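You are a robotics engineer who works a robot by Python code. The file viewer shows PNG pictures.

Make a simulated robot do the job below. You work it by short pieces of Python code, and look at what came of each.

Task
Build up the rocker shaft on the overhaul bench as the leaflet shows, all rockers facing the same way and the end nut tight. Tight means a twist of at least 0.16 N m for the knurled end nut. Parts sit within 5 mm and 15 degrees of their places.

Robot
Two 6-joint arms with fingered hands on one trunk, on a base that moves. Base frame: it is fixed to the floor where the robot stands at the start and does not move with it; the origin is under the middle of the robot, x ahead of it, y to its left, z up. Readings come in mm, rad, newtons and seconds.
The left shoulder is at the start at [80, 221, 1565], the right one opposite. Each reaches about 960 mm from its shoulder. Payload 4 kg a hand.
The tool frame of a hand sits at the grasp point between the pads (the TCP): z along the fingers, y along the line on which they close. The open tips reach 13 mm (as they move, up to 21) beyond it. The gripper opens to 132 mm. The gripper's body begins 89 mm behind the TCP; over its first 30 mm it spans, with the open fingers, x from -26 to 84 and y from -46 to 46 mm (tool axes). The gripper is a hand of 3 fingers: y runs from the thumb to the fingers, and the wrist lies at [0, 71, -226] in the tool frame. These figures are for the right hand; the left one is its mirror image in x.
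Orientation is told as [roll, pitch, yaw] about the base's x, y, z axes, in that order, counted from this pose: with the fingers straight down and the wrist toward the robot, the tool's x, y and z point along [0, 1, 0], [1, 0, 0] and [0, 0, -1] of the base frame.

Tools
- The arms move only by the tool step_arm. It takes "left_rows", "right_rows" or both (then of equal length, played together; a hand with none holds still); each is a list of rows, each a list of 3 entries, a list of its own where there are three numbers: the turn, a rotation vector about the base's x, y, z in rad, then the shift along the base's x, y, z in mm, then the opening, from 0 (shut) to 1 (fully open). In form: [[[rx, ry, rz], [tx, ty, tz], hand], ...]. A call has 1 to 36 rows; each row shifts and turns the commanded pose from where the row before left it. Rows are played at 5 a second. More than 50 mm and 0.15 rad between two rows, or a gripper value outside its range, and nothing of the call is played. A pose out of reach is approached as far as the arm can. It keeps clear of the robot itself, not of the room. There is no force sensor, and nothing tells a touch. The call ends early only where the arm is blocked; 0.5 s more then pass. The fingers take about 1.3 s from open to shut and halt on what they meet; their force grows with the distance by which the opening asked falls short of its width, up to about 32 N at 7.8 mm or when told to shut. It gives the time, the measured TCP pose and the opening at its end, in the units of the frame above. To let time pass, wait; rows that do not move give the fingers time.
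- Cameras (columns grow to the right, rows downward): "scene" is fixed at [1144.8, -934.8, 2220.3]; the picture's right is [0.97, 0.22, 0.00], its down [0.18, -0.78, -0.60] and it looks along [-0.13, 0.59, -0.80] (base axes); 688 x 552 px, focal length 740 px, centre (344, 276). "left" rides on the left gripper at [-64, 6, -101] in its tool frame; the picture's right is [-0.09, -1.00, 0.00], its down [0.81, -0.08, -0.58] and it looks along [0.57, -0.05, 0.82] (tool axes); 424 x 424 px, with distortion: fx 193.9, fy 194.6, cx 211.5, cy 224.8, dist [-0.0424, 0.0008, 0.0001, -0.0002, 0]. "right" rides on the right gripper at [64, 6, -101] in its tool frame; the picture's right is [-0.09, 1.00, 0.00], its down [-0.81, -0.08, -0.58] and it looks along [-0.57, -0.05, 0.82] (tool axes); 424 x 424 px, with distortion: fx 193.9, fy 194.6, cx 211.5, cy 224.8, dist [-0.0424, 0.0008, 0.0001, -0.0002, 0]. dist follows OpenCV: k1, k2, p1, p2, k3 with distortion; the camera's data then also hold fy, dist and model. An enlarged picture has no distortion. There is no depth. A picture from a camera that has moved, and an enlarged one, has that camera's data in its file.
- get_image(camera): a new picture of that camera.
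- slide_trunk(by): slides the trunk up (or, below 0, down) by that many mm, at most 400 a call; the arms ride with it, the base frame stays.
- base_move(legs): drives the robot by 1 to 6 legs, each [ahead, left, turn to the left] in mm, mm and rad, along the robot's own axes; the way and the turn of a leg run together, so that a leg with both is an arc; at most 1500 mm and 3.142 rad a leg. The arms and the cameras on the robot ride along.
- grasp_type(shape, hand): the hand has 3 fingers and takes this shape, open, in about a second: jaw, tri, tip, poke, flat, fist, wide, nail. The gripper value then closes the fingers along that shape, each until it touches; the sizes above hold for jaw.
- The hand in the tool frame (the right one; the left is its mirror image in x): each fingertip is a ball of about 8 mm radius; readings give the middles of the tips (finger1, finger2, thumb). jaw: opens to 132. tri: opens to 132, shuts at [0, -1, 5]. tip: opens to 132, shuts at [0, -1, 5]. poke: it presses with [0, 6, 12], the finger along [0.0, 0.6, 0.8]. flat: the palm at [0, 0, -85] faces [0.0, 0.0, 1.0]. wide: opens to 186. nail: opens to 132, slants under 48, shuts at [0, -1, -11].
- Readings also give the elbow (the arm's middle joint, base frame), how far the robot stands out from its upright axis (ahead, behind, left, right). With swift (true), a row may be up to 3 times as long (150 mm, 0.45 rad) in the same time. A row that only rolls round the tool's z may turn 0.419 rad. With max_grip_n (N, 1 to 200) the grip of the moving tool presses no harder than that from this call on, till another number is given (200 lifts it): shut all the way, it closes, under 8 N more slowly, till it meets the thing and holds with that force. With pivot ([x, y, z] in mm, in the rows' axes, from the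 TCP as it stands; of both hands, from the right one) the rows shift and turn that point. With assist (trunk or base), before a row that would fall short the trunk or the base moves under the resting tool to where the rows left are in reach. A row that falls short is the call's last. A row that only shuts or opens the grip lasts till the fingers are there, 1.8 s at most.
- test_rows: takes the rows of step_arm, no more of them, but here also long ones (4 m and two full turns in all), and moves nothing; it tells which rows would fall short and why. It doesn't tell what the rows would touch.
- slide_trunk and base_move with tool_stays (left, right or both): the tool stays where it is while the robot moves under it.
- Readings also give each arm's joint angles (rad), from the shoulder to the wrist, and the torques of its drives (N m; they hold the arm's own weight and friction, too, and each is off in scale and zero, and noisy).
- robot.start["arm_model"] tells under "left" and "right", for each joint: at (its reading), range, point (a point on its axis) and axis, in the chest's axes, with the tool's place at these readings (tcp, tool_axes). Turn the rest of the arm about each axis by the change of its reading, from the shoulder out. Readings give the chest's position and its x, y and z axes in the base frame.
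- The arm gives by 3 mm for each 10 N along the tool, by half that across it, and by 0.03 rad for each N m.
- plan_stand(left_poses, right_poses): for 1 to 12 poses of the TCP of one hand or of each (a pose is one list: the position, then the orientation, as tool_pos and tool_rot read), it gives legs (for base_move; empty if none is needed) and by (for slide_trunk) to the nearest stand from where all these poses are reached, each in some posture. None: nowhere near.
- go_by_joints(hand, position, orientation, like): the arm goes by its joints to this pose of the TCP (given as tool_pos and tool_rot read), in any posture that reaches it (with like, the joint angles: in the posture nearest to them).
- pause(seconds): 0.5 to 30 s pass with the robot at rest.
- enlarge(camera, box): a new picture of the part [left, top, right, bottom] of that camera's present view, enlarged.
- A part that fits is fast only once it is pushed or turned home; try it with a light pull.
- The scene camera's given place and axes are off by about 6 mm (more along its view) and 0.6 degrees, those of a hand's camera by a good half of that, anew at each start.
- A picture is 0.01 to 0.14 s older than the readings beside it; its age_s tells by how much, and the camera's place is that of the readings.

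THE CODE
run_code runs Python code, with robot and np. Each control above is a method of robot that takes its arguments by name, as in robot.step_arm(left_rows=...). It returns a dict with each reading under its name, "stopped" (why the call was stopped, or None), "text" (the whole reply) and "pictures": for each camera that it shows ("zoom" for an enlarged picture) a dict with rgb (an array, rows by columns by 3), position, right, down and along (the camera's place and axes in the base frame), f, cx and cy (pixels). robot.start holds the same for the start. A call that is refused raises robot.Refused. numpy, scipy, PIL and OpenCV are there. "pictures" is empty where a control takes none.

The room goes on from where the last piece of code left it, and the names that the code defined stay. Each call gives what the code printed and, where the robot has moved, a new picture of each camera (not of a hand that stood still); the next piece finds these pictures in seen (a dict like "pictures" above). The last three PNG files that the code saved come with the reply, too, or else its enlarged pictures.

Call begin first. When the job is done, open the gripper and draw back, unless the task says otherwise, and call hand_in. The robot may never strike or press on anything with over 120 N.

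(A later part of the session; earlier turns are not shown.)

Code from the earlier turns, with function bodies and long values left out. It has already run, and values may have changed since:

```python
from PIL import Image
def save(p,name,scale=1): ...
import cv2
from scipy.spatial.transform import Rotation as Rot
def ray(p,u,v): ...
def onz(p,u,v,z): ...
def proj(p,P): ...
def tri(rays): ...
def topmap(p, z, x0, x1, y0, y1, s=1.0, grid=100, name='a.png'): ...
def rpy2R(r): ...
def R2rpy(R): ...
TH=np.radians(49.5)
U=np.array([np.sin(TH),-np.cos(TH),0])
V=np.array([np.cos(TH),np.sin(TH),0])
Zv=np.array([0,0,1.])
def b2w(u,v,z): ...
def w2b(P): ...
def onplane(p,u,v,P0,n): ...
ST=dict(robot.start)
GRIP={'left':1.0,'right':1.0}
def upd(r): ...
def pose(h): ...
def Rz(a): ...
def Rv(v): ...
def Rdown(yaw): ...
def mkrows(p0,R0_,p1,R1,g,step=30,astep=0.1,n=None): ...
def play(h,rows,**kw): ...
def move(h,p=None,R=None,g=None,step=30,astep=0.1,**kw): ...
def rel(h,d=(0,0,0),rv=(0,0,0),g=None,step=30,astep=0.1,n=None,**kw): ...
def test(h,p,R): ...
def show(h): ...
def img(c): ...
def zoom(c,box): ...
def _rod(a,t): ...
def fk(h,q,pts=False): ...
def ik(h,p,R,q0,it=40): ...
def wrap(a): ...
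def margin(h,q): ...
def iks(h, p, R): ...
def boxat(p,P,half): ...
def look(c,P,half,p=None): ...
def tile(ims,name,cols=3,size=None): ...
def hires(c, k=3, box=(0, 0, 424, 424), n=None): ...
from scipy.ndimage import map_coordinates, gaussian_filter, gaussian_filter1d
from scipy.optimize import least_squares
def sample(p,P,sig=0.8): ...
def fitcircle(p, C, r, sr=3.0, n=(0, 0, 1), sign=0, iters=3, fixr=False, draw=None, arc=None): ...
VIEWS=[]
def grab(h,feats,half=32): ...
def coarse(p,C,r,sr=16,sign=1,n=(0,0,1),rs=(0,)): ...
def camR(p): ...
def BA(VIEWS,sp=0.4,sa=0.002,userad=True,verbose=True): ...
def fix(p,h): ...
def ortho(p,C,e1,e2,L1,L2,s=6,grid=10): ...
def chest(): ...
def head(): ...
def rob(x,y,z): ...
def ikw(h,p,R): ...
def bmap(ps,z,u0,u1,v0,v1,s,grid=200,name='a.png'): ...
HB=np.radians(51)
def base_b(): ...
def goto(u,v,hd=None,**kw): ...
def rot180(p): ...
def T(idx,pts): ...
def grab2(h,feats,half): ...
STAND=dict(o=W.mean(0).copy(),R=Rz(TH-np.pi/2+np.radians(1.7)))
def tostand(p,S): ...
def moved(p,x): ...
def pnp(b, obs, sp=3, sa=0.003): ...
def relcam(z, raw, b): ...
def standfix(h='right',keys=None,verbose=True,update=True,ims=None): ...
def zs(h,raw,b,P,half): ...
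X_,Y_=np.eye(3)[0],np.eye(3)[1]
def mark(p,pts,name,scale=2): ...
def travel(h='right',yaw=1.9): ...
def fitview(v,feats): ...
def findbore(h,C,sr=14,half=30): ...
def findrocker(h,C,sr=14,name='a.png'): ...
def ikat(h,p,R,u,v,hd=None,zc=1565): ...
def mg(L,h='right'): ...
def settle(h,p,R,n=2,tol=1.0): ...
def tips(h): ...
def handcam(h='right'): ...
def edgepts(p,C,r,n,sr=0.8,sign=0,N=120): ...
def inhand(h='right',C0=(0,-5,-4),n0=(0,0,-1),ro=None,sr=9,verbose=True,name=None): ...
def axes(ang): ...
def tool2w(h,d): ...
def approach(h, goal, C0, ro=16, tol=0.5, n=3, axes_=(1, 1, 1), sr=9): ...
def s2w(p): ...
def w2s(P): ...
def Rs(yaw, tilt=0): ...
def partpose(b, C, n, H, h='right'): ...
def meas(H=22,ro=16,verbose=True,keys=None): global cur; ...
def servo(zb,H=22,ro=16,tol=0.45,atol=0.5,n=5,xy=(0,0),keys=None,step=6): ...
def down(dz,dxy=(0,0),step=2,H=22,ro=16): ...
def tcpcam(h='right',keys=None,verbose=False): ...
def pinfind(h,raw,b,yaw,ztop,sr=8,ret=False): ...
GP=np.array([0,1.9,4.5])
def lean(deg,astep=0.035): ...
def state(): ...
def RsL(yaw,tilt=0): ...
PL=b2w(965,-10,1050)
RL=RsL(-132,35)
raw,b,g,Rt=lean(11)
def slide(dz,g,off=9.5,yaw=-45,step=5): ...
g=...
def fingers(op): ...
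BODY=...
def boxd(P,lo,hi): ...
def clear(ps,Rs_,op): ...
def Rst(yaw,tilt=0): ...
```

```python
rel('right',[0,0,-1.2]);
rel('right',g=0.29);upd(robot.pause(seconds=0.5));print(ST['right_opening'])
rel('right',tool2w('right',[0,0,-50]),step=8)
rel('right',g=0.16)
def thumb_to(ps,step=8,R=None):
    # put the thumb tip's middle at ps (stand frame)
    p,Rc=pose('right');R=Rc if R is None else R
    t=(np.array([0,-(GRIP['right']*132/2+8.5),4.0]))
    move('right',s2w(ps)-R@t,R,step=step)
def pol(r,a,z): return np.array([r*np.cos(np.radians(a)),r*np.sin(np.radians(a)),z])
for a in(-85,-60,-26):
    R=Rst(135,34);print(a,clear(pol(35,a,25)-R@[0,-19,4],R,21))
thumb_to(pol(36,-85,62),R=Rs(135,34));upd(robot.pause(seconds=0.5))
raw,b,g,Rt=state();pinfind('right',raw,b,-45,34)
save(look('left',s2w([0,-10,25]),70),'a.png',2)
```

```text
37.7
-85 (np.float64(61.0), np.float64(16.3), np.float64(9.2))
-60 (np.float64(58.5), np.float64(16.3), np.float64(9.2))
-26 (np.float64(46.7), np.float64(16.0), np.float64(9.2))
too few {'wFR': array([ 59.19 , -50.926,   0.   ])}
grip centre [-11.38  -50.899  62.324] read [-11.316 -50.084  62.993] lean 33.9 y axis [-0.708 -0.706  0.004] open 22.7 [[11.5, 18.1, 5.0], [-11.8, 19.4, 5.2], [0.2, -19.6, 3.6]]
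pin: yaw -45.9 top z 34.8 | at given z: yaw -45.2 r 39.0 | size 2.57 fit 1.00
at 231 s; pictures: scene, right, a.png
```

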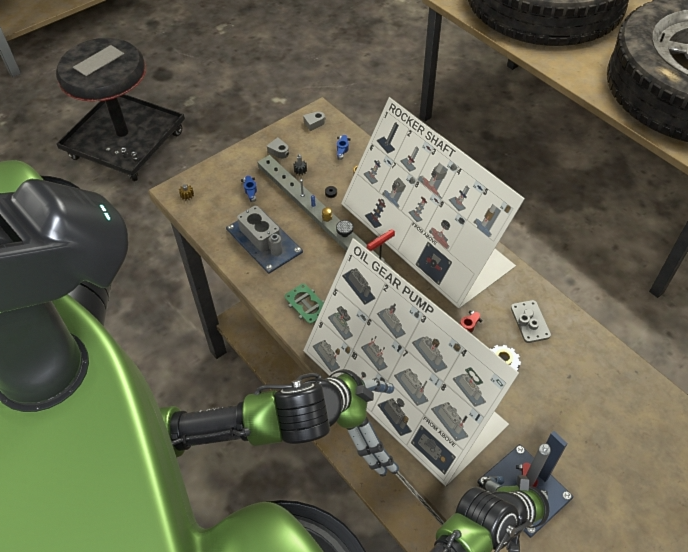

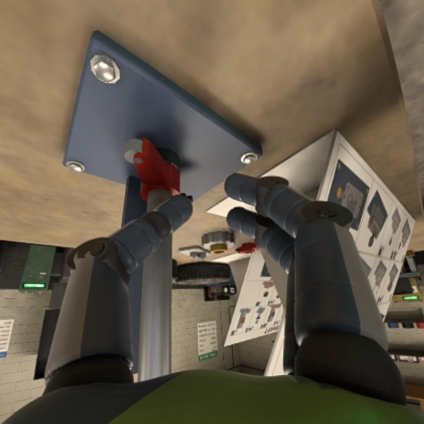

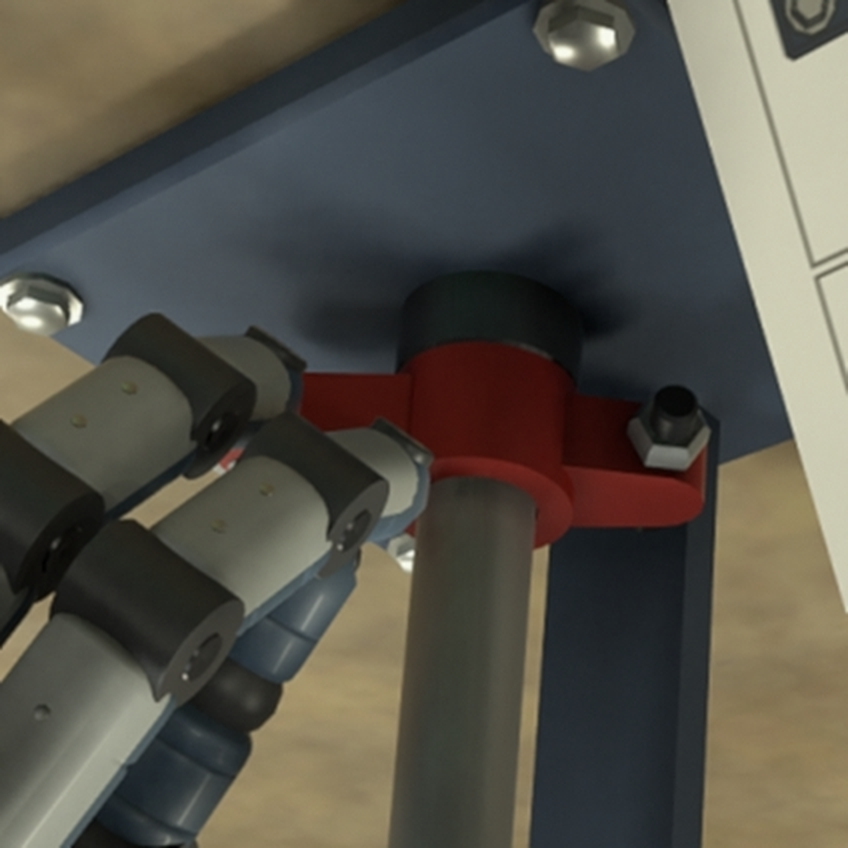

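```python
def arc(r,a0,a1,z,da=4):
    p,R=pose('right');t=np.array([0,-(GRIP['right']*132/2+8.5),4.0]);cur_=p+R@t;rows=[]
    n=max(1,int(np.ceil(abs(a1-a0)/da)))
    for a in np.linspace(a0,a1,n+1)[1:]:
        q=s2w(pol(r,a,z));rows.append([[0,0,0],list(map(float,q-cur_)),GRIP['right']]);cur_=q
    play('right',rows);upd(robot.pause(seconds=0.5))
thumb_to(pol(35,-88,25),step=6)
arc(35,-88,-42,25)
raw,b,g,Rt=state();pinfind('right',raw,b,-15,34,sr=10)
th=w2s(tips('right'))[2];print(th,np.degrees(np.arctan2(th[1],th[0])))
save(look('left',s2w([0,-10,25]),70),'a.png',2)
```

```text
too few {}
grip centre [ 10.968 -39.065  23.292] read [ 11.405 -39.387  23.487] lean 33.9 y axis [-0.707 -0.707  0.004] open 22.7 [[11.5, 18.1, 5.0], [-11.8, 19.4, 5.2], [0.2, -19.6, 3.6]]
pin: yaw 2.1 top z 28.7 | at given z: yaw -14.2 r 45.4 | size 3.35 fit 0.51
[ 27.133 -24.711  24.081] -42.32523634304131
at 236 s; pictures: scene, right, a.png
```

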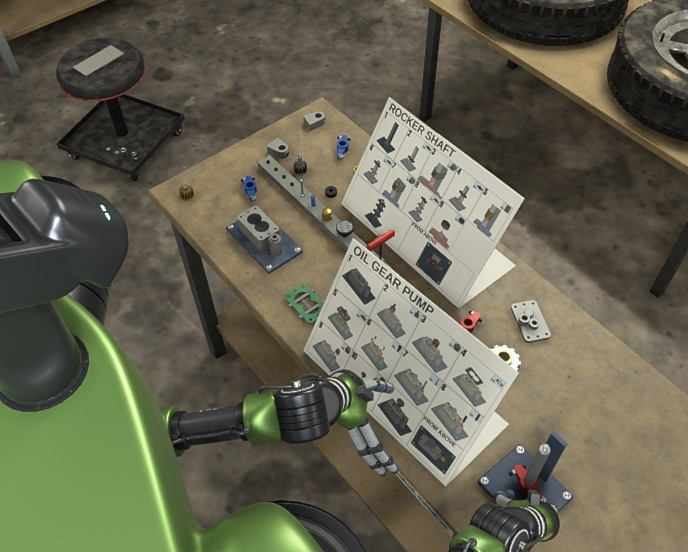

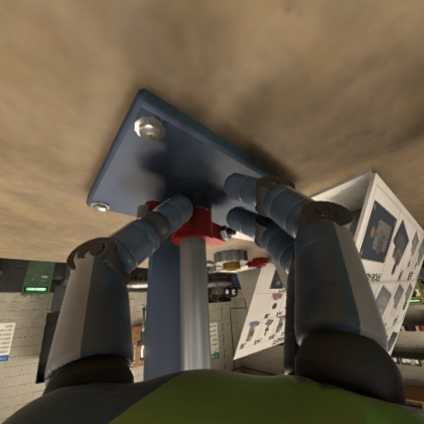

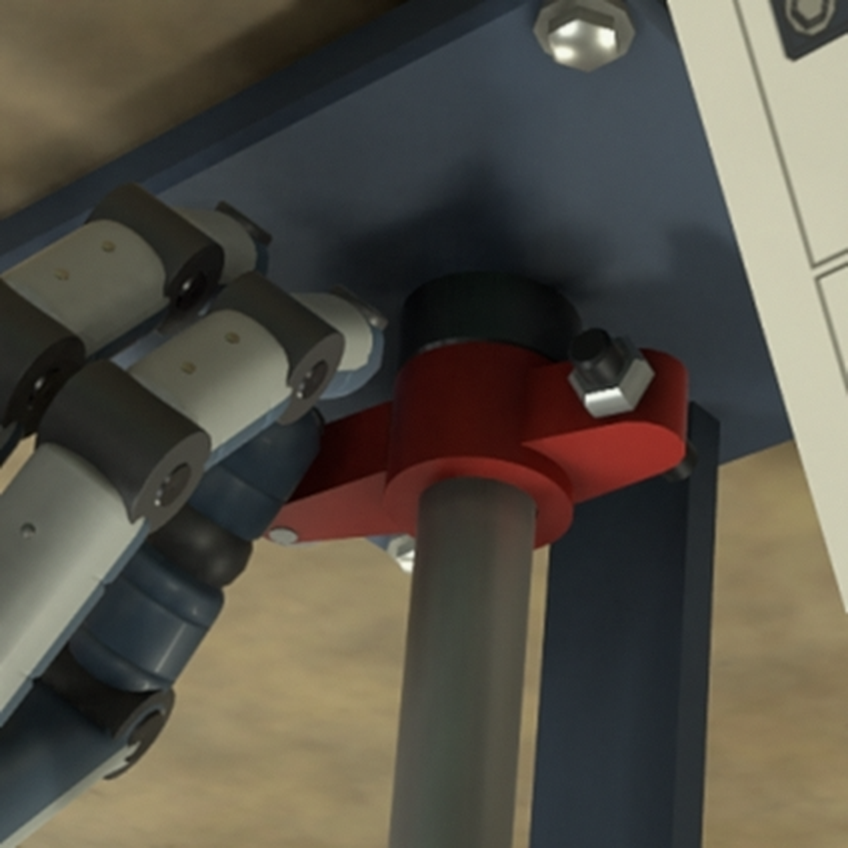

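```python
rawL,bL=standfix('left',update=False)
if bL is None: bL=tostand(fix(rawL,'left'),STAND)
y,zt=pinfind('left',rawL,bL,-15,34,sr=10)
if -25<y<-3:
    arc(35,-42,-42-y-1,25,da=3)
    y,zt=pinfind('left',rawL,bL,0,34,sr=8)
save(look('left',s2w([0,-10,25]),70),'a.png',2)
```

```text
too few {}
pin: yaw -12.1 top z 36.1 | at given z: yaw -8.1 r 42.2 | size 2.36 fit 0.83
pin: yaw -4.6 top z 36.0 | at given z: yaw -1.1 r 42.5 | size 2.37 fit 0.86
at 238 s; pictures: scene, right, a.png
```

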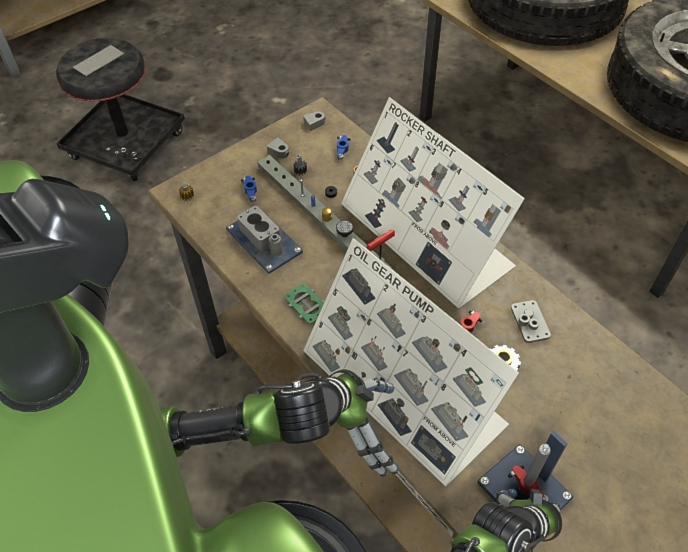

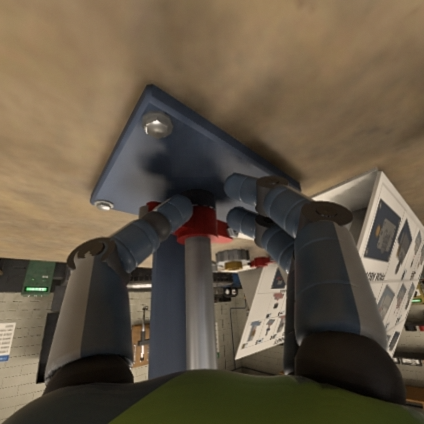

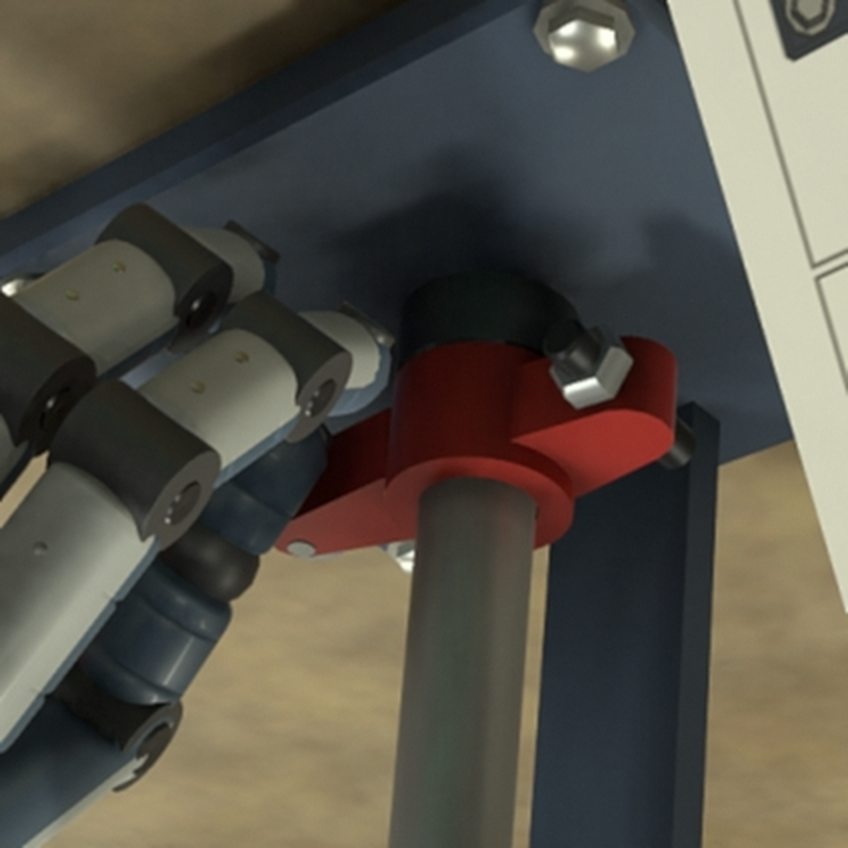

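```python
arc(35,-35,-31.5,25,da=2)
rel('right',STAND['R']@np.array([0,-12,0.]),step=6)
rel('right',STAND['R']@np.array([10,-25,110.]),step=15)
move('right',s2w([45,-60,240]),Rs(110,5),g=0.8);upd(robot.pause(seconds=0.5))
raw,b=standfix();pinfind('right',raw,b,0,34)
z=zs('right',raw,b,[0,0,30],75);Image.fromarray(ortho(z,np.array([0,0,30.]),X_,Y_,75,65,6,10)).save('a.png')
```

```text
move err [ 2.793  1.528 -2.875] 0.0048192654530831245 time: 244.6
left_tool_pos: [1080.3, -380.5, 1050.1]
left_tool_rot: [0.61, 0.002, -1.409]
left_opening: 131.8
left_shape: jaw
left_fingertips: [[-11.8, 73.8, 5.9], [12.0, 74.4, 5.5], [-0.2, -74.4, 3.8]]
left_joint angles: [-0.621, -0.339, 0.0, 2.124, -0.695, -1.206, -1.384]
left_joint torques: [2.17,
pnp ['wFR', 'wFL', 'wBL', 'wBR', 'stud'] [ 0.271  1.462 -0.348] [-0.626 -2.221 -0.595] res 0.012
pin: yaw 2.1 top z 34.9 | at given z: yaw 2.6 r 39.9 | size 2.45 fit 1.00
at 245 s; pictures: scene, right, a.png
```

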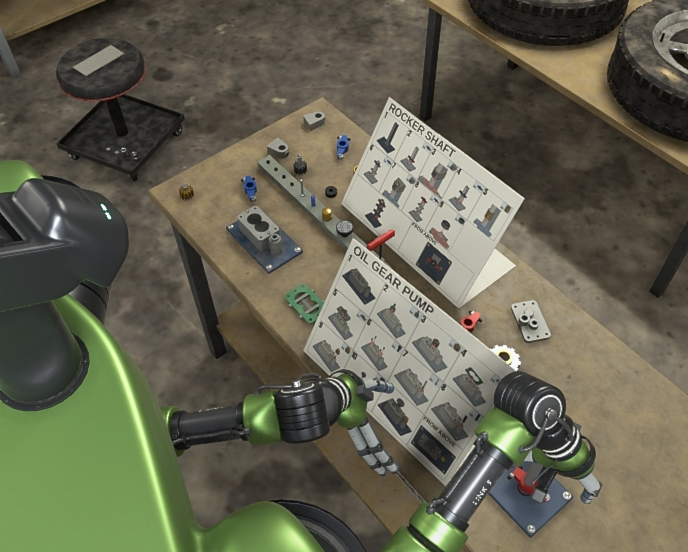

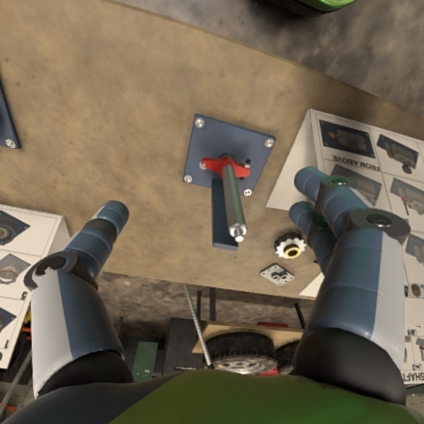

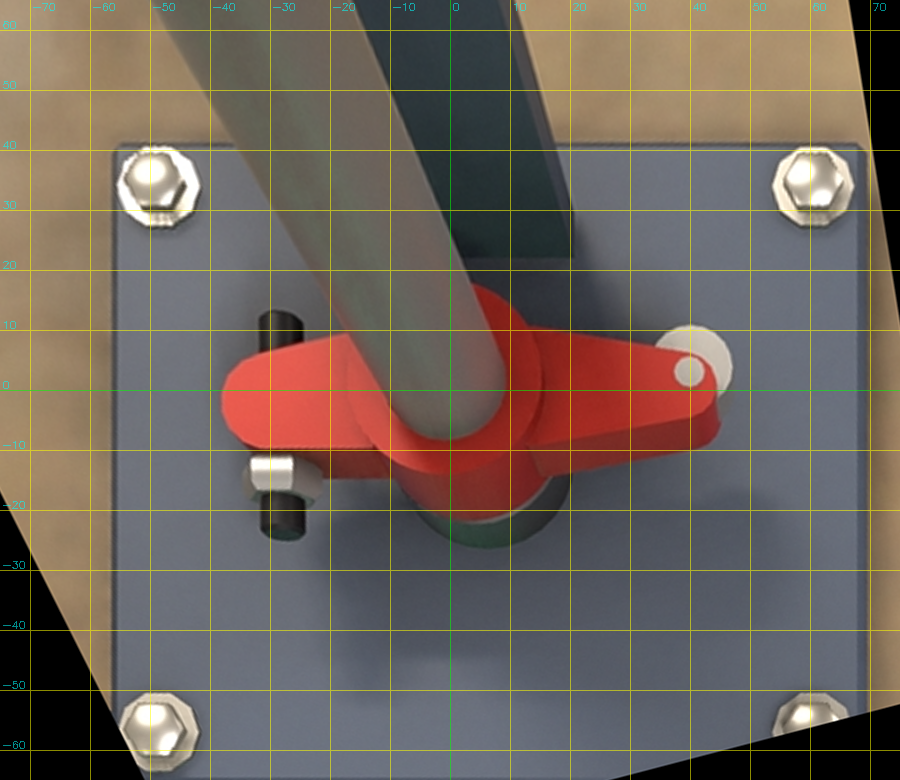

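```python
move('right',pose('right')[0]+[0,0,60]);travel(yaw=2.0)
move('left',pose('left')[0]+[0,0,60]);travel('left',yaw=2.0)
v=VIEWS[0];ims=[ortho(fix(v['base'],'left'),b2w(170,400,844),U,V,190,190,2.6,20)]
Image.fromarray(ims[0]).save('a.png')
```

```text
move err [1.516 2.685 0.8  ] 0.004472135358714179 time: 247.5
left_tool_pos: [1080.4, -380.9, 1050.2]
left_tool_rot: [0.61, 0.002, -1.409]
left_opening: 131.8
left_shape: jaw
left_fingertips: [[-11.8, 73.8, 5.9], [12.0, 74.4, 5.5], [-0.2, -74.4, 3.8]]
left_joint angles: [-0.62, -0.337, 0.0, 2.124, -0.693, -1.206, -1.386]
left_joint torques: [2.44, 
move err [ 1.4 -0.5 -2.9] 0.0 time: 248.5
left_tool_pos: [1081.8, -381.4, 1107.3]
left_tool_rot: [0.61, 0.002, -1.409]
left_opening: 131.8
left_shape: jaw
left_fingertips: [[-11.8, 73.8, 5.9], [12.0, 74.4, 5.5], [-0.2, -74.4, 3.8]]
left_joint angles: [-0.62, -0.302, 0.0, 2.271, -0.66, -1.349, -1.506]
left_joint torques: [1.83, 5
move err [-0.869  0.967  3.5  ] 0.002999332925835378 time: 250.8
left_tool_pos: [949.6, -200.7, 1143.5]
left_tool_rot: [0.002, -0.002, -1.12]
left_opening: 131.8
left_shape: jaw
left_fingertips: [[-11.8, 73.8, 5.9], [12.0, 74.4, 5.5], [-0.2, -74.4, 3.8]]
left_joint angles: [-0.072, 0.112, 0.0, 2.096, -0.674, -1.848, -2.238]
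left_joint torques: [1.97,
at 251 s; pictures: scene, right, left, a.png
```

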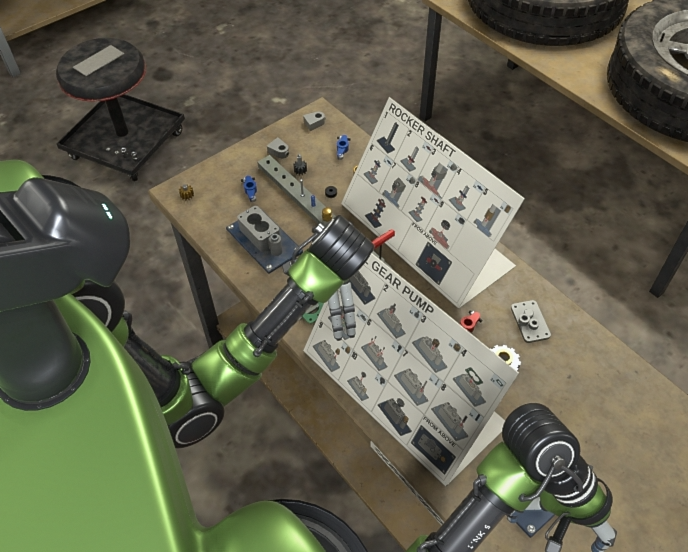

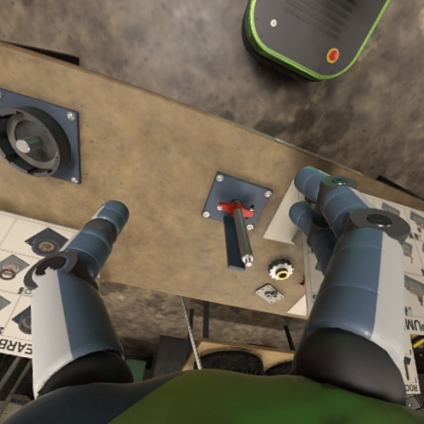

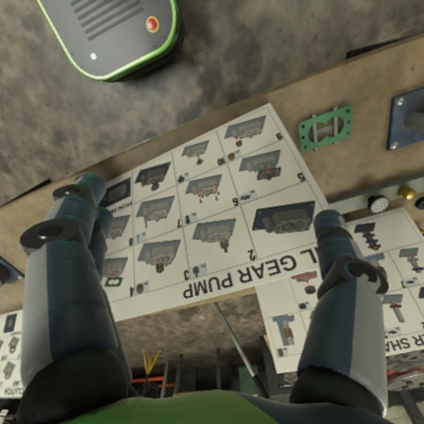

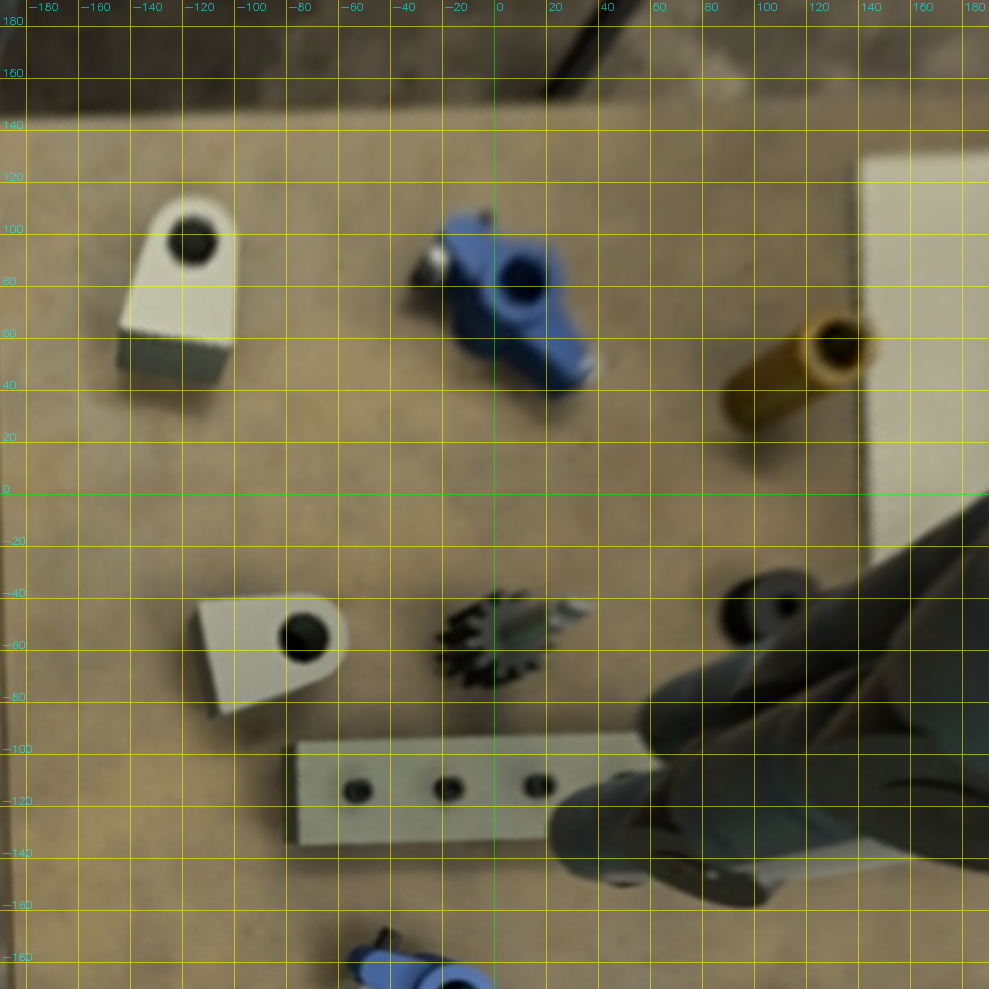

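```python
def score(P,R,u,v,hd,dzs=(0,60,130),zc=1565,h='right'):
    m=[]
    for dz in dzs:
        L=ikat(h,P+[0,0,dz],R,u,v,hd,zc)
        if not L: return None
        m.append(min(margin(h,L[0]),L[0][3]-0.3))
    return round(float(min(m)),2)
P=b2w(52,487,838);R=Rdown(TH+np.radians(-100))
for u,v,hd in[(-400,0,-30),(-400,100,-30),(-400,200,-30),(-400,200,0),(-400,300,-30),(-400,300,0),(-400,400,0),(-400,300,-60),(-400,400,-60),(-400,400,-90),(-330,-150,-30),(-330,100,0),(-330,200,0)]:
    print(u,v,hd,[score(P,R,u,v,HB+np.radians(hd),zc=zc) for zc in(1565,1480,1400)])
```

```text
-400 0 -30 [None, None, -0.03]
-400 100 -30 [0.14, -0.04, -0.2]
-400 200 -30 [-0.0, -0.19, -0.35]
-400 200 0 [-0.17, -0.37, -0.54]
-400 300 -30 [-0.13, -0.33, -0.5]
-400 300 0 [-0.29, -0.52, -0.72]
-400 400 0 [-0.37, -0.62, -0.87]
-400 300 -60 [-0.01, -0.2, -0.36]
-400 400 -60 [-0.15, -0.35, -0.51]
-400 400 -90 [None, -0.24, -0.4]
-330 -150 -30 [None, None, None]
-330 100 0 [0.03, -0.16, -0.32]
-330 200 0 [-0.09, -0.3, -0.47]
at 251 s; pictures: none, as the robot has not moved
```

```python
def search(P,R,dzs=(0,60),top=6,cands=None,zcs=(1565,)):
    out=[]
    if cands is None:
        cands=[(u,v,hd) for u in(-400,-450) for v in range(-100,600,70) for hd in(-15,-40,-65,-90)]+[(u,v,hd) for u in range(-150,700,100) for v in(-345,-400) for hd in(0,)]
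    for u,v,hd in cands:
        for zc in zcs:
            s=score(P,R,u,v,HB+np.radians(hd),dzs,zc)
            if s is not None: out.append((s,u,v,hd,zc))
    out.sort(reverse=True);return out[:top]
print(search(P,R))
# obstacles (bench frame): leaflets as point clouds
def quad(a,b,c,d,n=22): 
    a,b,c,d=map(np.array,(a,b,c,d));s=np.linspace(0,1,n)[:,None,None];t=np.linspace(0,1,n)[None,:,None]
    return ((a*(1-s)+b*s)*(1-t)+(d*(1-s)+c*s)*t).reshape(-1,3)
OB=np.r_[quad((636,28,820),(1054,71,820),(1040,212,1090),(620,170,1090),40),quad((616,216,820),(1034,260,820),(1040,212,1090),(620,170,1090),40),
         quad((335,367,820),(755,378,820),(750,520,1092),(330,508,1092),40),quad((329,556,820),(749,567,820),(750,520,1092),(330,508,1092),40),
         quad((1470,405,820),(1890,420,820),(1885,555,1090),(1465,545,1090),30)]
from scipy.spatial import cKDTree
OBT=cKDTree(OB)
def spheres(h,q,op,cpos=None,C=None):
    if cpos is None: cpos,C=chest()
    pos,Rt,Pj,A=fk(h,q,True)
    S=np.r_[fingers(op),BODY].copy()
    if h=='left': S[:,0]*=-1
    W_=np.c_[pos+S[:,:3]@Rt.T,S[:,3]]
    arm=np.r_[np.c_[np.linspace(Pj[4],Pj[5],7),np.full(7,48)],np.c_[np.linspace(Pj[3],Pj[4],3),np.full(3,65)]]
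    W_=np.r_[W_,arm];W_[:,:3]=cpos+W_[:,:3]@C.T;return W_
def clearance(h,q,op,cpos=None,C=None):
    S=spheres(h,q,op,cpos,C);B=w2b(S[:,:3])
    d=OBT.query(B)[0]-S[:,3];Ps=w2s(S[:,:3]) 
    st=min((boxd(Ps,[-16,37.7,0],[16,46,166.3])-S[:,3]).min(),(np.hypot(np.maximum(np.hypot(Ps[:,0],Ps[:,1])-10,0),np.maximum(Ps[:,2]-193,0))-S[:,3]).min())
    return d.min(),st,(S[:,2]-S[:,3]).min()
def jmove(h,p,R,go=True,dq=0.07,minz=880,minc=25):
    q0=np.array(ST[h+'_joint angles']);L=[q for q in ikw(h,p,R) if q[5]<0]
    if not L or margin(h,L[0])<0.02: print('no ik',L);return None
    q1=L[0];n=max(2,int(np.ceil(np.abs(q1-q0).max()/dq)));c,C=chest();op=ST[h+'_opening']
    Q=np.linspace(q0,q1,n+1);cl=np.array([clearance(h,q,op) for q in Q]).min(0)
    F=[fk(h,q) for q in Q];rows=[]
    for (pa,Ra),(pb,Rb) in zip(F[:-1],F[1:]): rows+=mkrows(C@pa,C@Ra,C@pb,C@Rb,GRIP[h],35,0.12)
    print('jmove rows',len(rows),'clear leaflet %.0f stand %.0f lowest %.0f'%tuple(cl),'q1',np.round(q1,2))
    if go and cl[0]>minc and cl[1]>minc and cl[2]>minz:
        play(h,rows);move(h,p,R);return True
    if go: print('NOT MOVED')
    return False
```

```text
[(0.26, -400, 180, -40, 1565), (0.26, -400, 40, -15, 1565), (0.21, -400, 110, -15, 1565), (0.2, -450, 110, -15, 1565), (0.17, -400, 320, -65, 1565), (0.15, -400, 250, -40, 1565)]
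at 251 s; pictures: none, as the robot has not moved
```

```python
goto(300,-400,HB)
goto(-150,-370)
goto(-410,-330)
goto(-410,70,HB+np.radians(-22))
P=b2w(52,487,838);R=Rdown(TH+np.radians(-100))
print([[round(margin('right',q),2) for q in ikw('right',P+[0,0,dz],R)] for dz in(0,40,70,100)])
jmove('right',P+[0,0,70],R,go=False)
jmove('right',b2w(40,400,1020),Rv(0.5*U)@R,go=False)
```

```text
base (array([ 299.291, -391.536]), np.float64(49.61814505832929))
base (array([-148.353, -370.917]), np.float64(49.50355349930312))
base (array([-409.104, -327.84 ]), np.float64(49.045187263198464))
base (array([-406.869,   70.962]), np.float64(28.934368654106574))
[[np.float64(0.51), np.float64(0.34)], [np.float64(0.39), np.float64(0.34)], [np.float64(0.29), np.float64(0.29)], [np.float64(0.21), np.float64(0.21)]]
jmove rows 48 clear leaflet 160 stand 995 lowest 895 q1 [ 0.27  0.38  0.    1.01  0.62 -1.71  1.11]
jmove rows 45 clear leaflet 199 stand 992 lowest 997 q1 [ 0.57 -0.07  0.    1.82  0.92 -1.91  0.89]
at 265 s; pictures: scene, right, left
```

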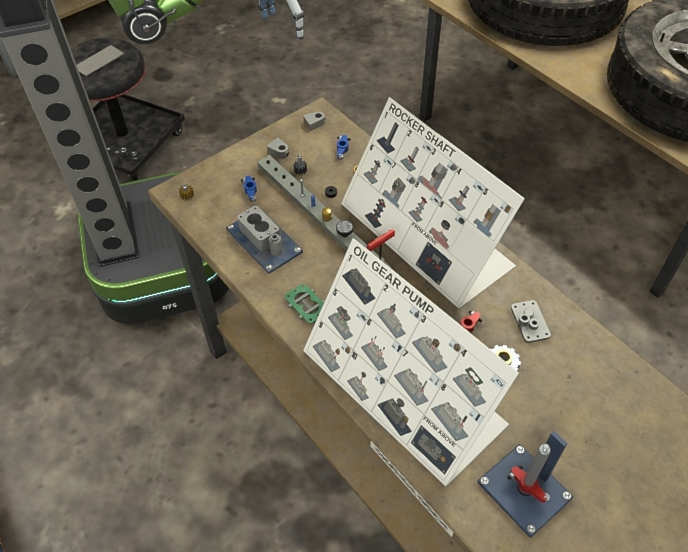

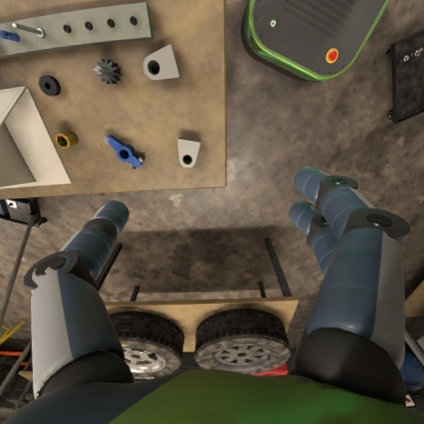

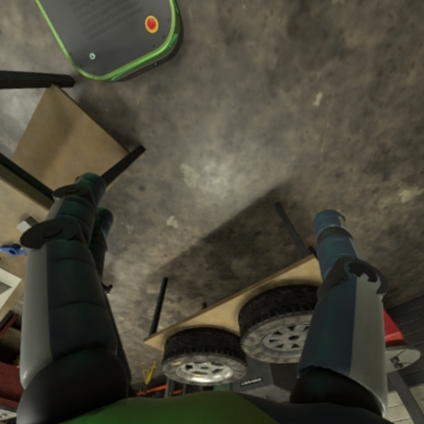

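```python
rel('right',g=0.45)
jmove('right',P+[0,0,85],R);upd(robot.pause(seconds=0.5))
def pedangle(z,C,n,e1,guess,span=12):
    # angle of the foot direction from e1 about n: fit the foot edge and both flanks
    e2=np.cross(n,e1)
    def sc_(a):
        f=np.cos(a)*e1+np.sin(a)*e2;s=np.cross(n,f);t=np.linspace(0,1,25)[:,None];tot=0
        out=[]
        for A,B,N in((36.7*f-17*s,36.7*f+17*s,f),(4*f+17.6*s,32*f+21.4*s,s),(4*f-17.6*s,32*f-21.4*s,-s)):
            k=np.arange(-2.5,2.5,0.04);Pq=C+(A*(1-t)+B*t)[:,None,:]+k[None,:,None]*N
            Gd=np.linalg.norm(gaussian_filter1d(sample(z,Pq),3,axis=1,order=1,mode='nearest'),axis=-1)
            d=k[Gd.argmax(1)];L=np.linalg.norm(B-A);x=(t[:,0]-.5)*L
            s_=least_squares(lambda p:p[0]+p[1]*x-d,[np.median(d),0],loss='cauchy',f_scale=0.08)
            out.append((s_.x[0],s_.x[1],np.mean(np.abs(s_.fun)<0.12)))
        return out
    a=guess
    for it in range(3):
        o=sc_(a)
        est=[]
        if o[0][2]>0.6: est.append(-o[0][1])
        if o[1][2]>0.6 and o[2][2]>0.6: est.append((o[1][1]-o[2][1])/2)
        if not est: print('edges poor',o);break
        a+=np.mean(est)
    return a,np.round(o,3)
def findped(h,C,guess,sr=8,name='a.png'):
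    raw,b,C1,r,rms,fr=findbore(h,C,sr);z=relcam(zoom(h,boxat(b,C1,50)),raw,b)
    a,o=pedangle(z,C1,Zv,X_,guess);ex,ey=axes(a)
    print('bore',w2b(C1),round(r,3),fr,'foot dir (bench)',np.degrees(wrap(a-TH+np.pi/2))%360,o.tolist())
    if name: Image.fromarray(ortho(z,C1,-ey,ex,45,45,8,10)).save(name)
    return C1,a
C1,af=findped('right',b2w(53.2,496.6,844),TH-np.pi/2+np.radians(260))
```

```text
jmove rows 49 clear leaflet 163 stand 997 lowest 910 q1 [ 0.27  0.37  0.    1.08  0.63 -1.76  1.14]
bore [ 53.468 495.265 844.   ] 10.022 1.0 foot dir (bench) 260.17739810662044 [[0.036, -0.0, 1.0], [0.074, 0.003, 1.0], [0.136, 0.003, 1.0]]
at 279 s; pictures: scene, right, a.png
```

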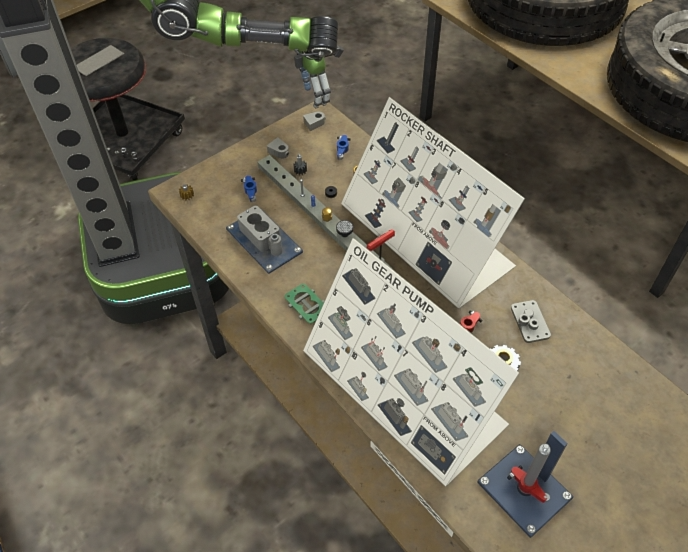

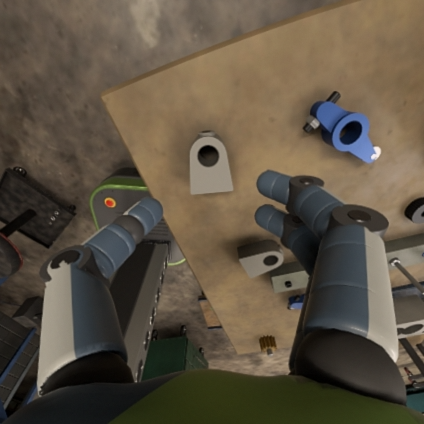

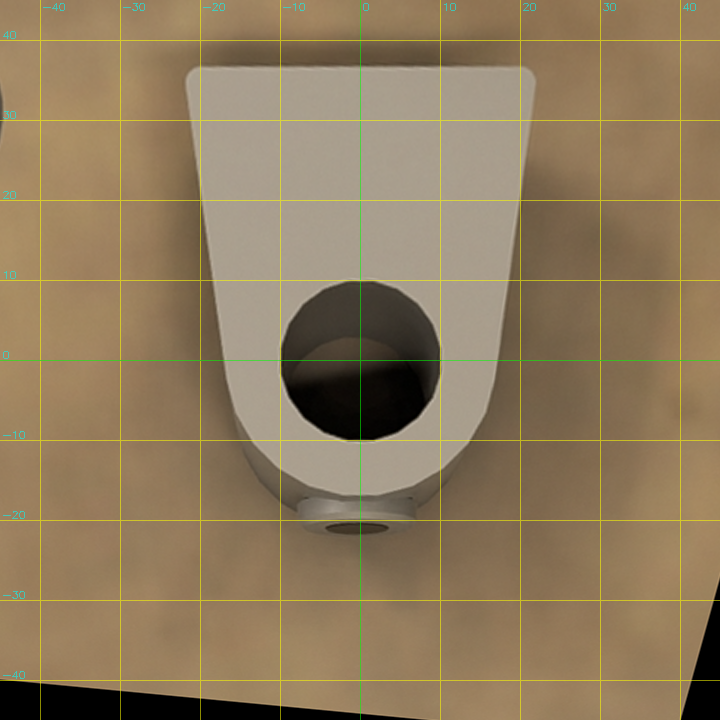

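```python
def pick(C1,Rg,goal,ro,opening,force=15,hover=42):
    goal=np.array(goal,float);G=C1-Rg@goal
    rel('right',g=opening/132)
    move('right',G+[0,0,hover],Rg,step=15,astep=0.08);settle('right',G+[0,0,hover],Rg)
    C,n=approach('right',goal+[0,0,22],goal+[0,0,hover],ro=ro,n=1)
    C,n=approach('right',goal,goal+[0,0,22],ro=ro,n=3,tol=1.0)
    rel('right',g=0.0,max_grip_n=6);upd(robot.pause(seconds=0.6));print(ST['right_opening'],ST['right_fingertips'])
    inhand(C0=goal,ro=ro,sr=6)
    rel('right',g=0.0,max_grip_n=force,n=3);upd(robot.pause(seconds=0.5));print(ST['right_opening'],ST['right_fingertips'])
    return inhand(C0=goal,ro=ro,sr=6)
cur=pick(C1,Rdown(af+np.radians(7.7)),(5,1.7,-5.5),None,52,force=18)
save(zoom('right',[110,110,330,330]),'a.png',2)
```

```text
in hand: bore top [ 5.439 -0.014 37.128] tilt deg [-0.148  0.284] outer None res 0.03761067579611144
in hand: bore top [ 5.06   2.677 15.689] tilt deg [-0.111  0.025] outer None res 0.03916335553539341
in hand: bore top [ 4.403  2.389 13.391] tilt deg [0.071 1.885] outer None res 0.03865472179772311
STOPPED: stopped in row 3 (right hand): the arm was blocked; the commanded pose is now the measured one
in hand: bore top [-0.356  5.642 14.586] tilt deg [-0.11   3.292] outer None res 0.03848317311765115
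38.7 [[12.0, 35.2, 2.7], [-11.5, 35.5, 1.9], [-0.5, -16.5, 2.8]]
in hand: bore top [0.841 5.268 9.787] tilt deg [0.515 4.264] outer None res 0.038849548960419256
38.6 [[12.0, 35.2, 2.7], [-11.5, 35.5, 1.9], [-0.5, -16.5, 2.8]]
in hand: bore top [0.837 5.265 9.806] tilt deg [0.534 4.275] outer None res 0.03829071312372889
at 297 s; pictures: scene, right, left, a.png
```

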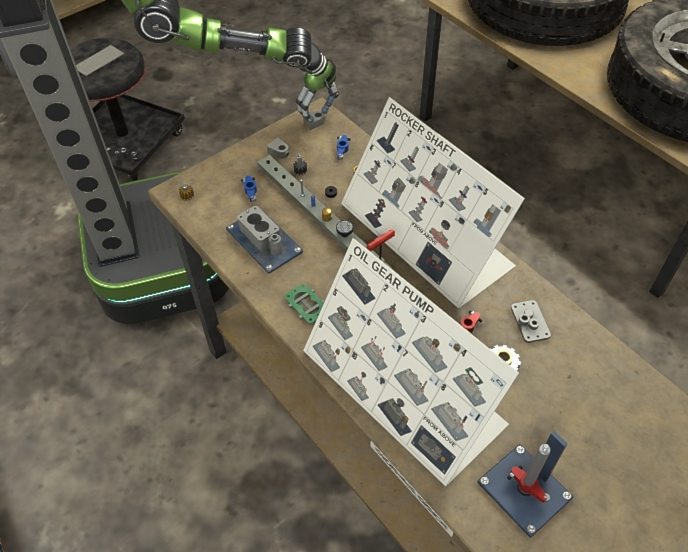

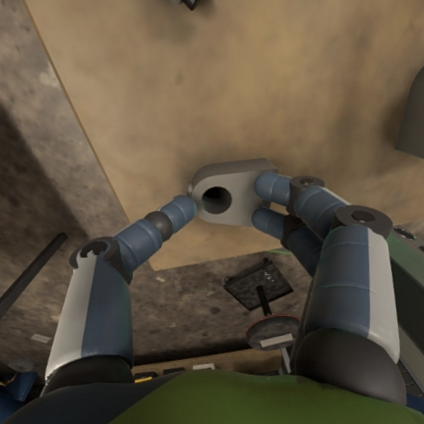

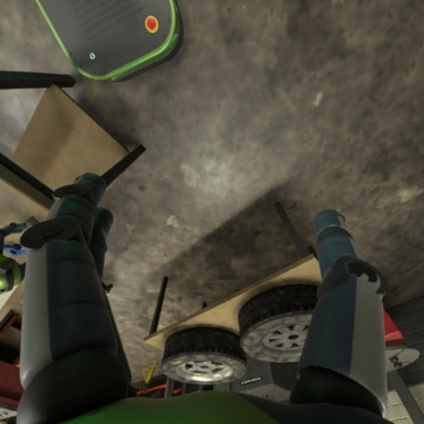

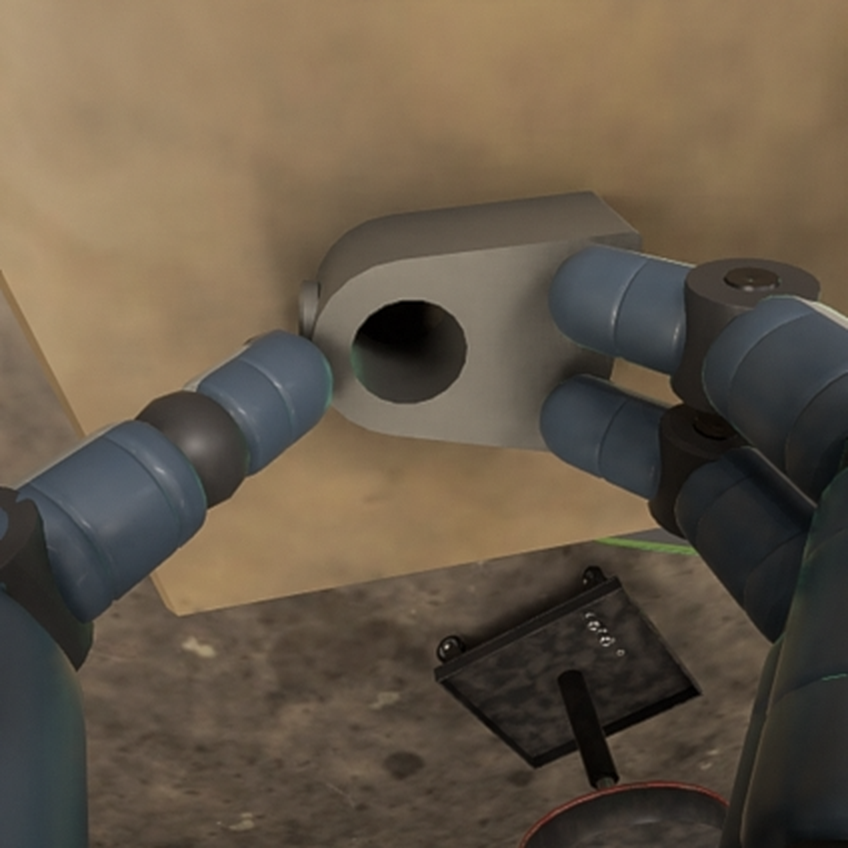

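```python
show('right');t0=np.array(ST['right_joint torques']);q0=np.array(ST['right_joint angles']);print(t0)
zs_=[]
for i in range(4):
    rel('right',[0,0,9],step=5);print(pose('right')[0],ST['right_joint torques'],ST['right_opening'],ST['right_fingertips'])
    if i==1: GRIP['right']=0.4
show('right');t1=np.array(ST['right_joint torques'])
pos,Rt,Pj,A=fk('right',q0,True);J=np.array([np.cross(A[i],pos-Pj[i])[2]/1000 for i in range(7)]);print(J,(t0-t1),(t0-t1)[1]/J[1])
```

```text
right w [720.2 604.2 852.6] b [ 51.024 504.122 852.6  ] rpy [0.012, -0.07, -2.333] open 38.6 q [0.173, 0.227, 0.0, 1.077, 0.384, -0.766, 2.461] chest [84.6, 574.8, 1565.6]
[ 1.01 -5.58 -0.24 -7.   -0.22 -0.29 -0.1 ]
[717.9 602.6 854.3] [0.25, 1.81, -0.45, -2.0, -0.05, -0.19, -0.01] 37.4 [[12.0, 34.1, 3.1], [-12.3, 32.9, 2.7], [0.2, -16.1, 2.7]]
[718.6 601.9 855.1] [1.21, 6.75, -0.21, 3.4, 0.02, -0.29, 0.01] 31.5 [[12.2, 29.7, 3.7], [-12.2, 28.2, 4.0], [0.0, -13.2, 2.0]]
[714.9 600.4 859.5] [0.61, 12.63, 0.03, 6.84, 0.13, 0.4, -0.06] 52.5 [[11.8, 35.2, 5.0], [-12.2, 35.8, 4.9], [-0.3, -35.5, 3.8]]
[713.9 601.2 869.1] [0.48, 12.11, 0.19, 7.53, 0.07, 0.27, 0.04] 52.4 [[11.8, 34.0, 5.2], [-12.2, 34.3, 5.7], [-0.3, -35.5, 3.8]]
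right w [713.9 601.2 869.1] b [ 48.182 497.749 869.1  ] rpy [0.003, -0.043, -2.329] open 52.4 q [0.183, 0.162, 0.0, 1.218, 0.398, -0.82, 2.463] chest [91.1, 575.1, 1565.8]
[-0.001  0.493 -0.     0.37   0.022  0.044 -0.001] [  0.53 -17.69  -0.43 -14.53  -0.29  -0.56  -0.14] -35.879114520182966
at 301 s; pictures: scene, right, left
```

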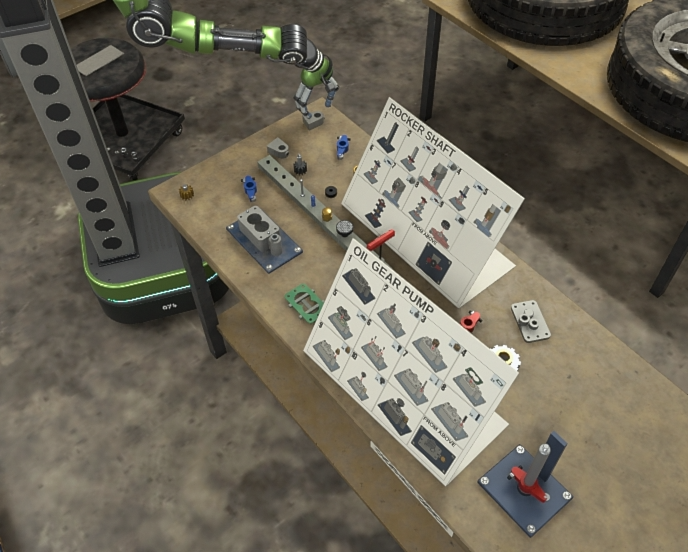

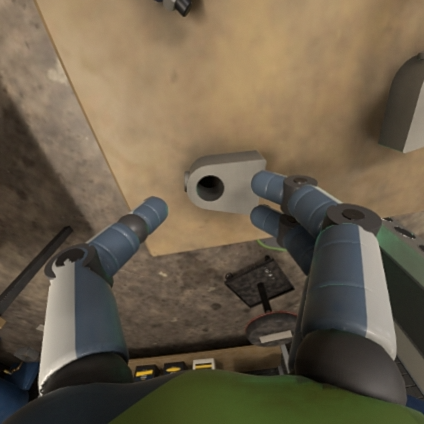

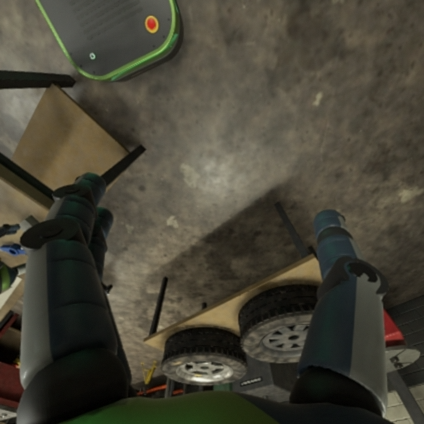

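```python
class Halt(Exception): pass
def play(h,rows,**kw):
    for i in range(0,len(rows),36):
        r=upd(robot.step_arm(**{h+'_rows':rows[i:i+36]},**kw))
        if r.get('stopped'): raise Halt(r['stopped'])
    return r
def move(h,p=None,R=None,g=None,step=30,astep=0.1,**kw):
    p0,Rc=pose(h)
    if p is None: p=p0
    if R is None: R=Rc
    if g is not None: GRIP[h]=g
    r=play(h,mkrows(p0,Rc,p,R,GRIP[h],step,astep),**kw)
    p1,R1=pose(h)
    e=np.linalg.norm(p1-p);ea=np.linalg.norm(Rot.from_matrix(R1@R.T).as_rotvec())
    if e>7 or ea>0.05: raise Halt('move err %s %.3f %s'%(p1-p,ea,r['text'][:200]))
    return r
def hover(C1,Rg,goal,opening,hv=42):
    goal=np.array(goal,float);G=C1-Rg@goal
    rel('right',g=opening/132)
    move('right',G+[0,0,hv],Rg,step=15,astep=0.08);settle('right',G+[0,0,hv],Rg)
    raw,b=handcam('right');Ct=goal+[0,0,hv]
    z=relcam(zoom('right',boxat(b,Ct,75)),raw,b)
    # the part as seen along the fingers, with the fingertips' landing places
    s=5;im=ortho(z,np.array([0,0,Ct[2]]),np.array([0,1.,0]),np.array([1.,0,0]),65,65,s,10)
    for t in ST['right_fingertips']: cv2.circle(im,(int((65+t[1])*s),int((65-t[0])*s)),int(8.3*s),(255,0,255),2)
    Image.fromarray(im).save('a.png')
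    return inhand(C0=Ct,ro=None,sr=7)
def descend(goal,ro,C,force=15):
    goal=np.array(goal,float)
    for i in range(8):
        d=C-goal
        if abs(d[2])<1.0 and np.linalg.norm(d[:2])<1.3: break
        if np.linalg.norm(d[:2])>6: raise Halt('lateral %s'%d)
        if d[2]>24: d[2]-=21
        elif d[2]>12: d[2]=10
        rel('right',tool2w('right',d),step=6);upd(robot.pause(seconds=0.5))
        C2,n=inhand(C0=C-d,ro=ro,sr=7)
        if abs((C-C2)[2]-d[2])>3.5 or np.degrees(np.hypot(*n[:2]))>1.5:
            rel('right',[0,0,10]);raise Halt('no progress')
        C=C2
        if i>=3 and abs(C[2]-goal[2])<1.5 and np.linalg.norm((C-goal)[:2])<1.8: break
    rel('right',g=0.0,max_grip_n=6);upd(robot.pause(seconds=0.6));print(ST['right_opening'],ST['right_fingertips'])
    rel('right',g=0.0,max_grip_n=force,n=3);upd(robot.pause(seconds=0.5));print(ST['right_opening'],ST['right_fingertips'])
    return inhand(C0=goal,ro=ro,sr=7)
rel('right',[0,0,35])
move('right',P+[0,0,70],Rdown(TH+np.radians(-100)),astep=0.08)
C1,af=findped('right',C1,af,name=None)
goal=(5,1.7,-5.5)
C,n=hover(C1,Rdown(af+np.radians(97.7)),goal,52)
```

```text
bore [ 50.398 494.303 844.   ] 10.005 1.0 foot dir (bench) 259.5089897958071 [[-0.115, 0.0, 1.0], [0.026, 0.002, 1.0], [0.078, 0.002, 1.0]]
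in hand: bore top [ 6.523  1.101 36.304] tilt deg [-0.267 -0.022] outer None res 0.03862871806861179
at 308 s; pictures: scene, right, a.png
```

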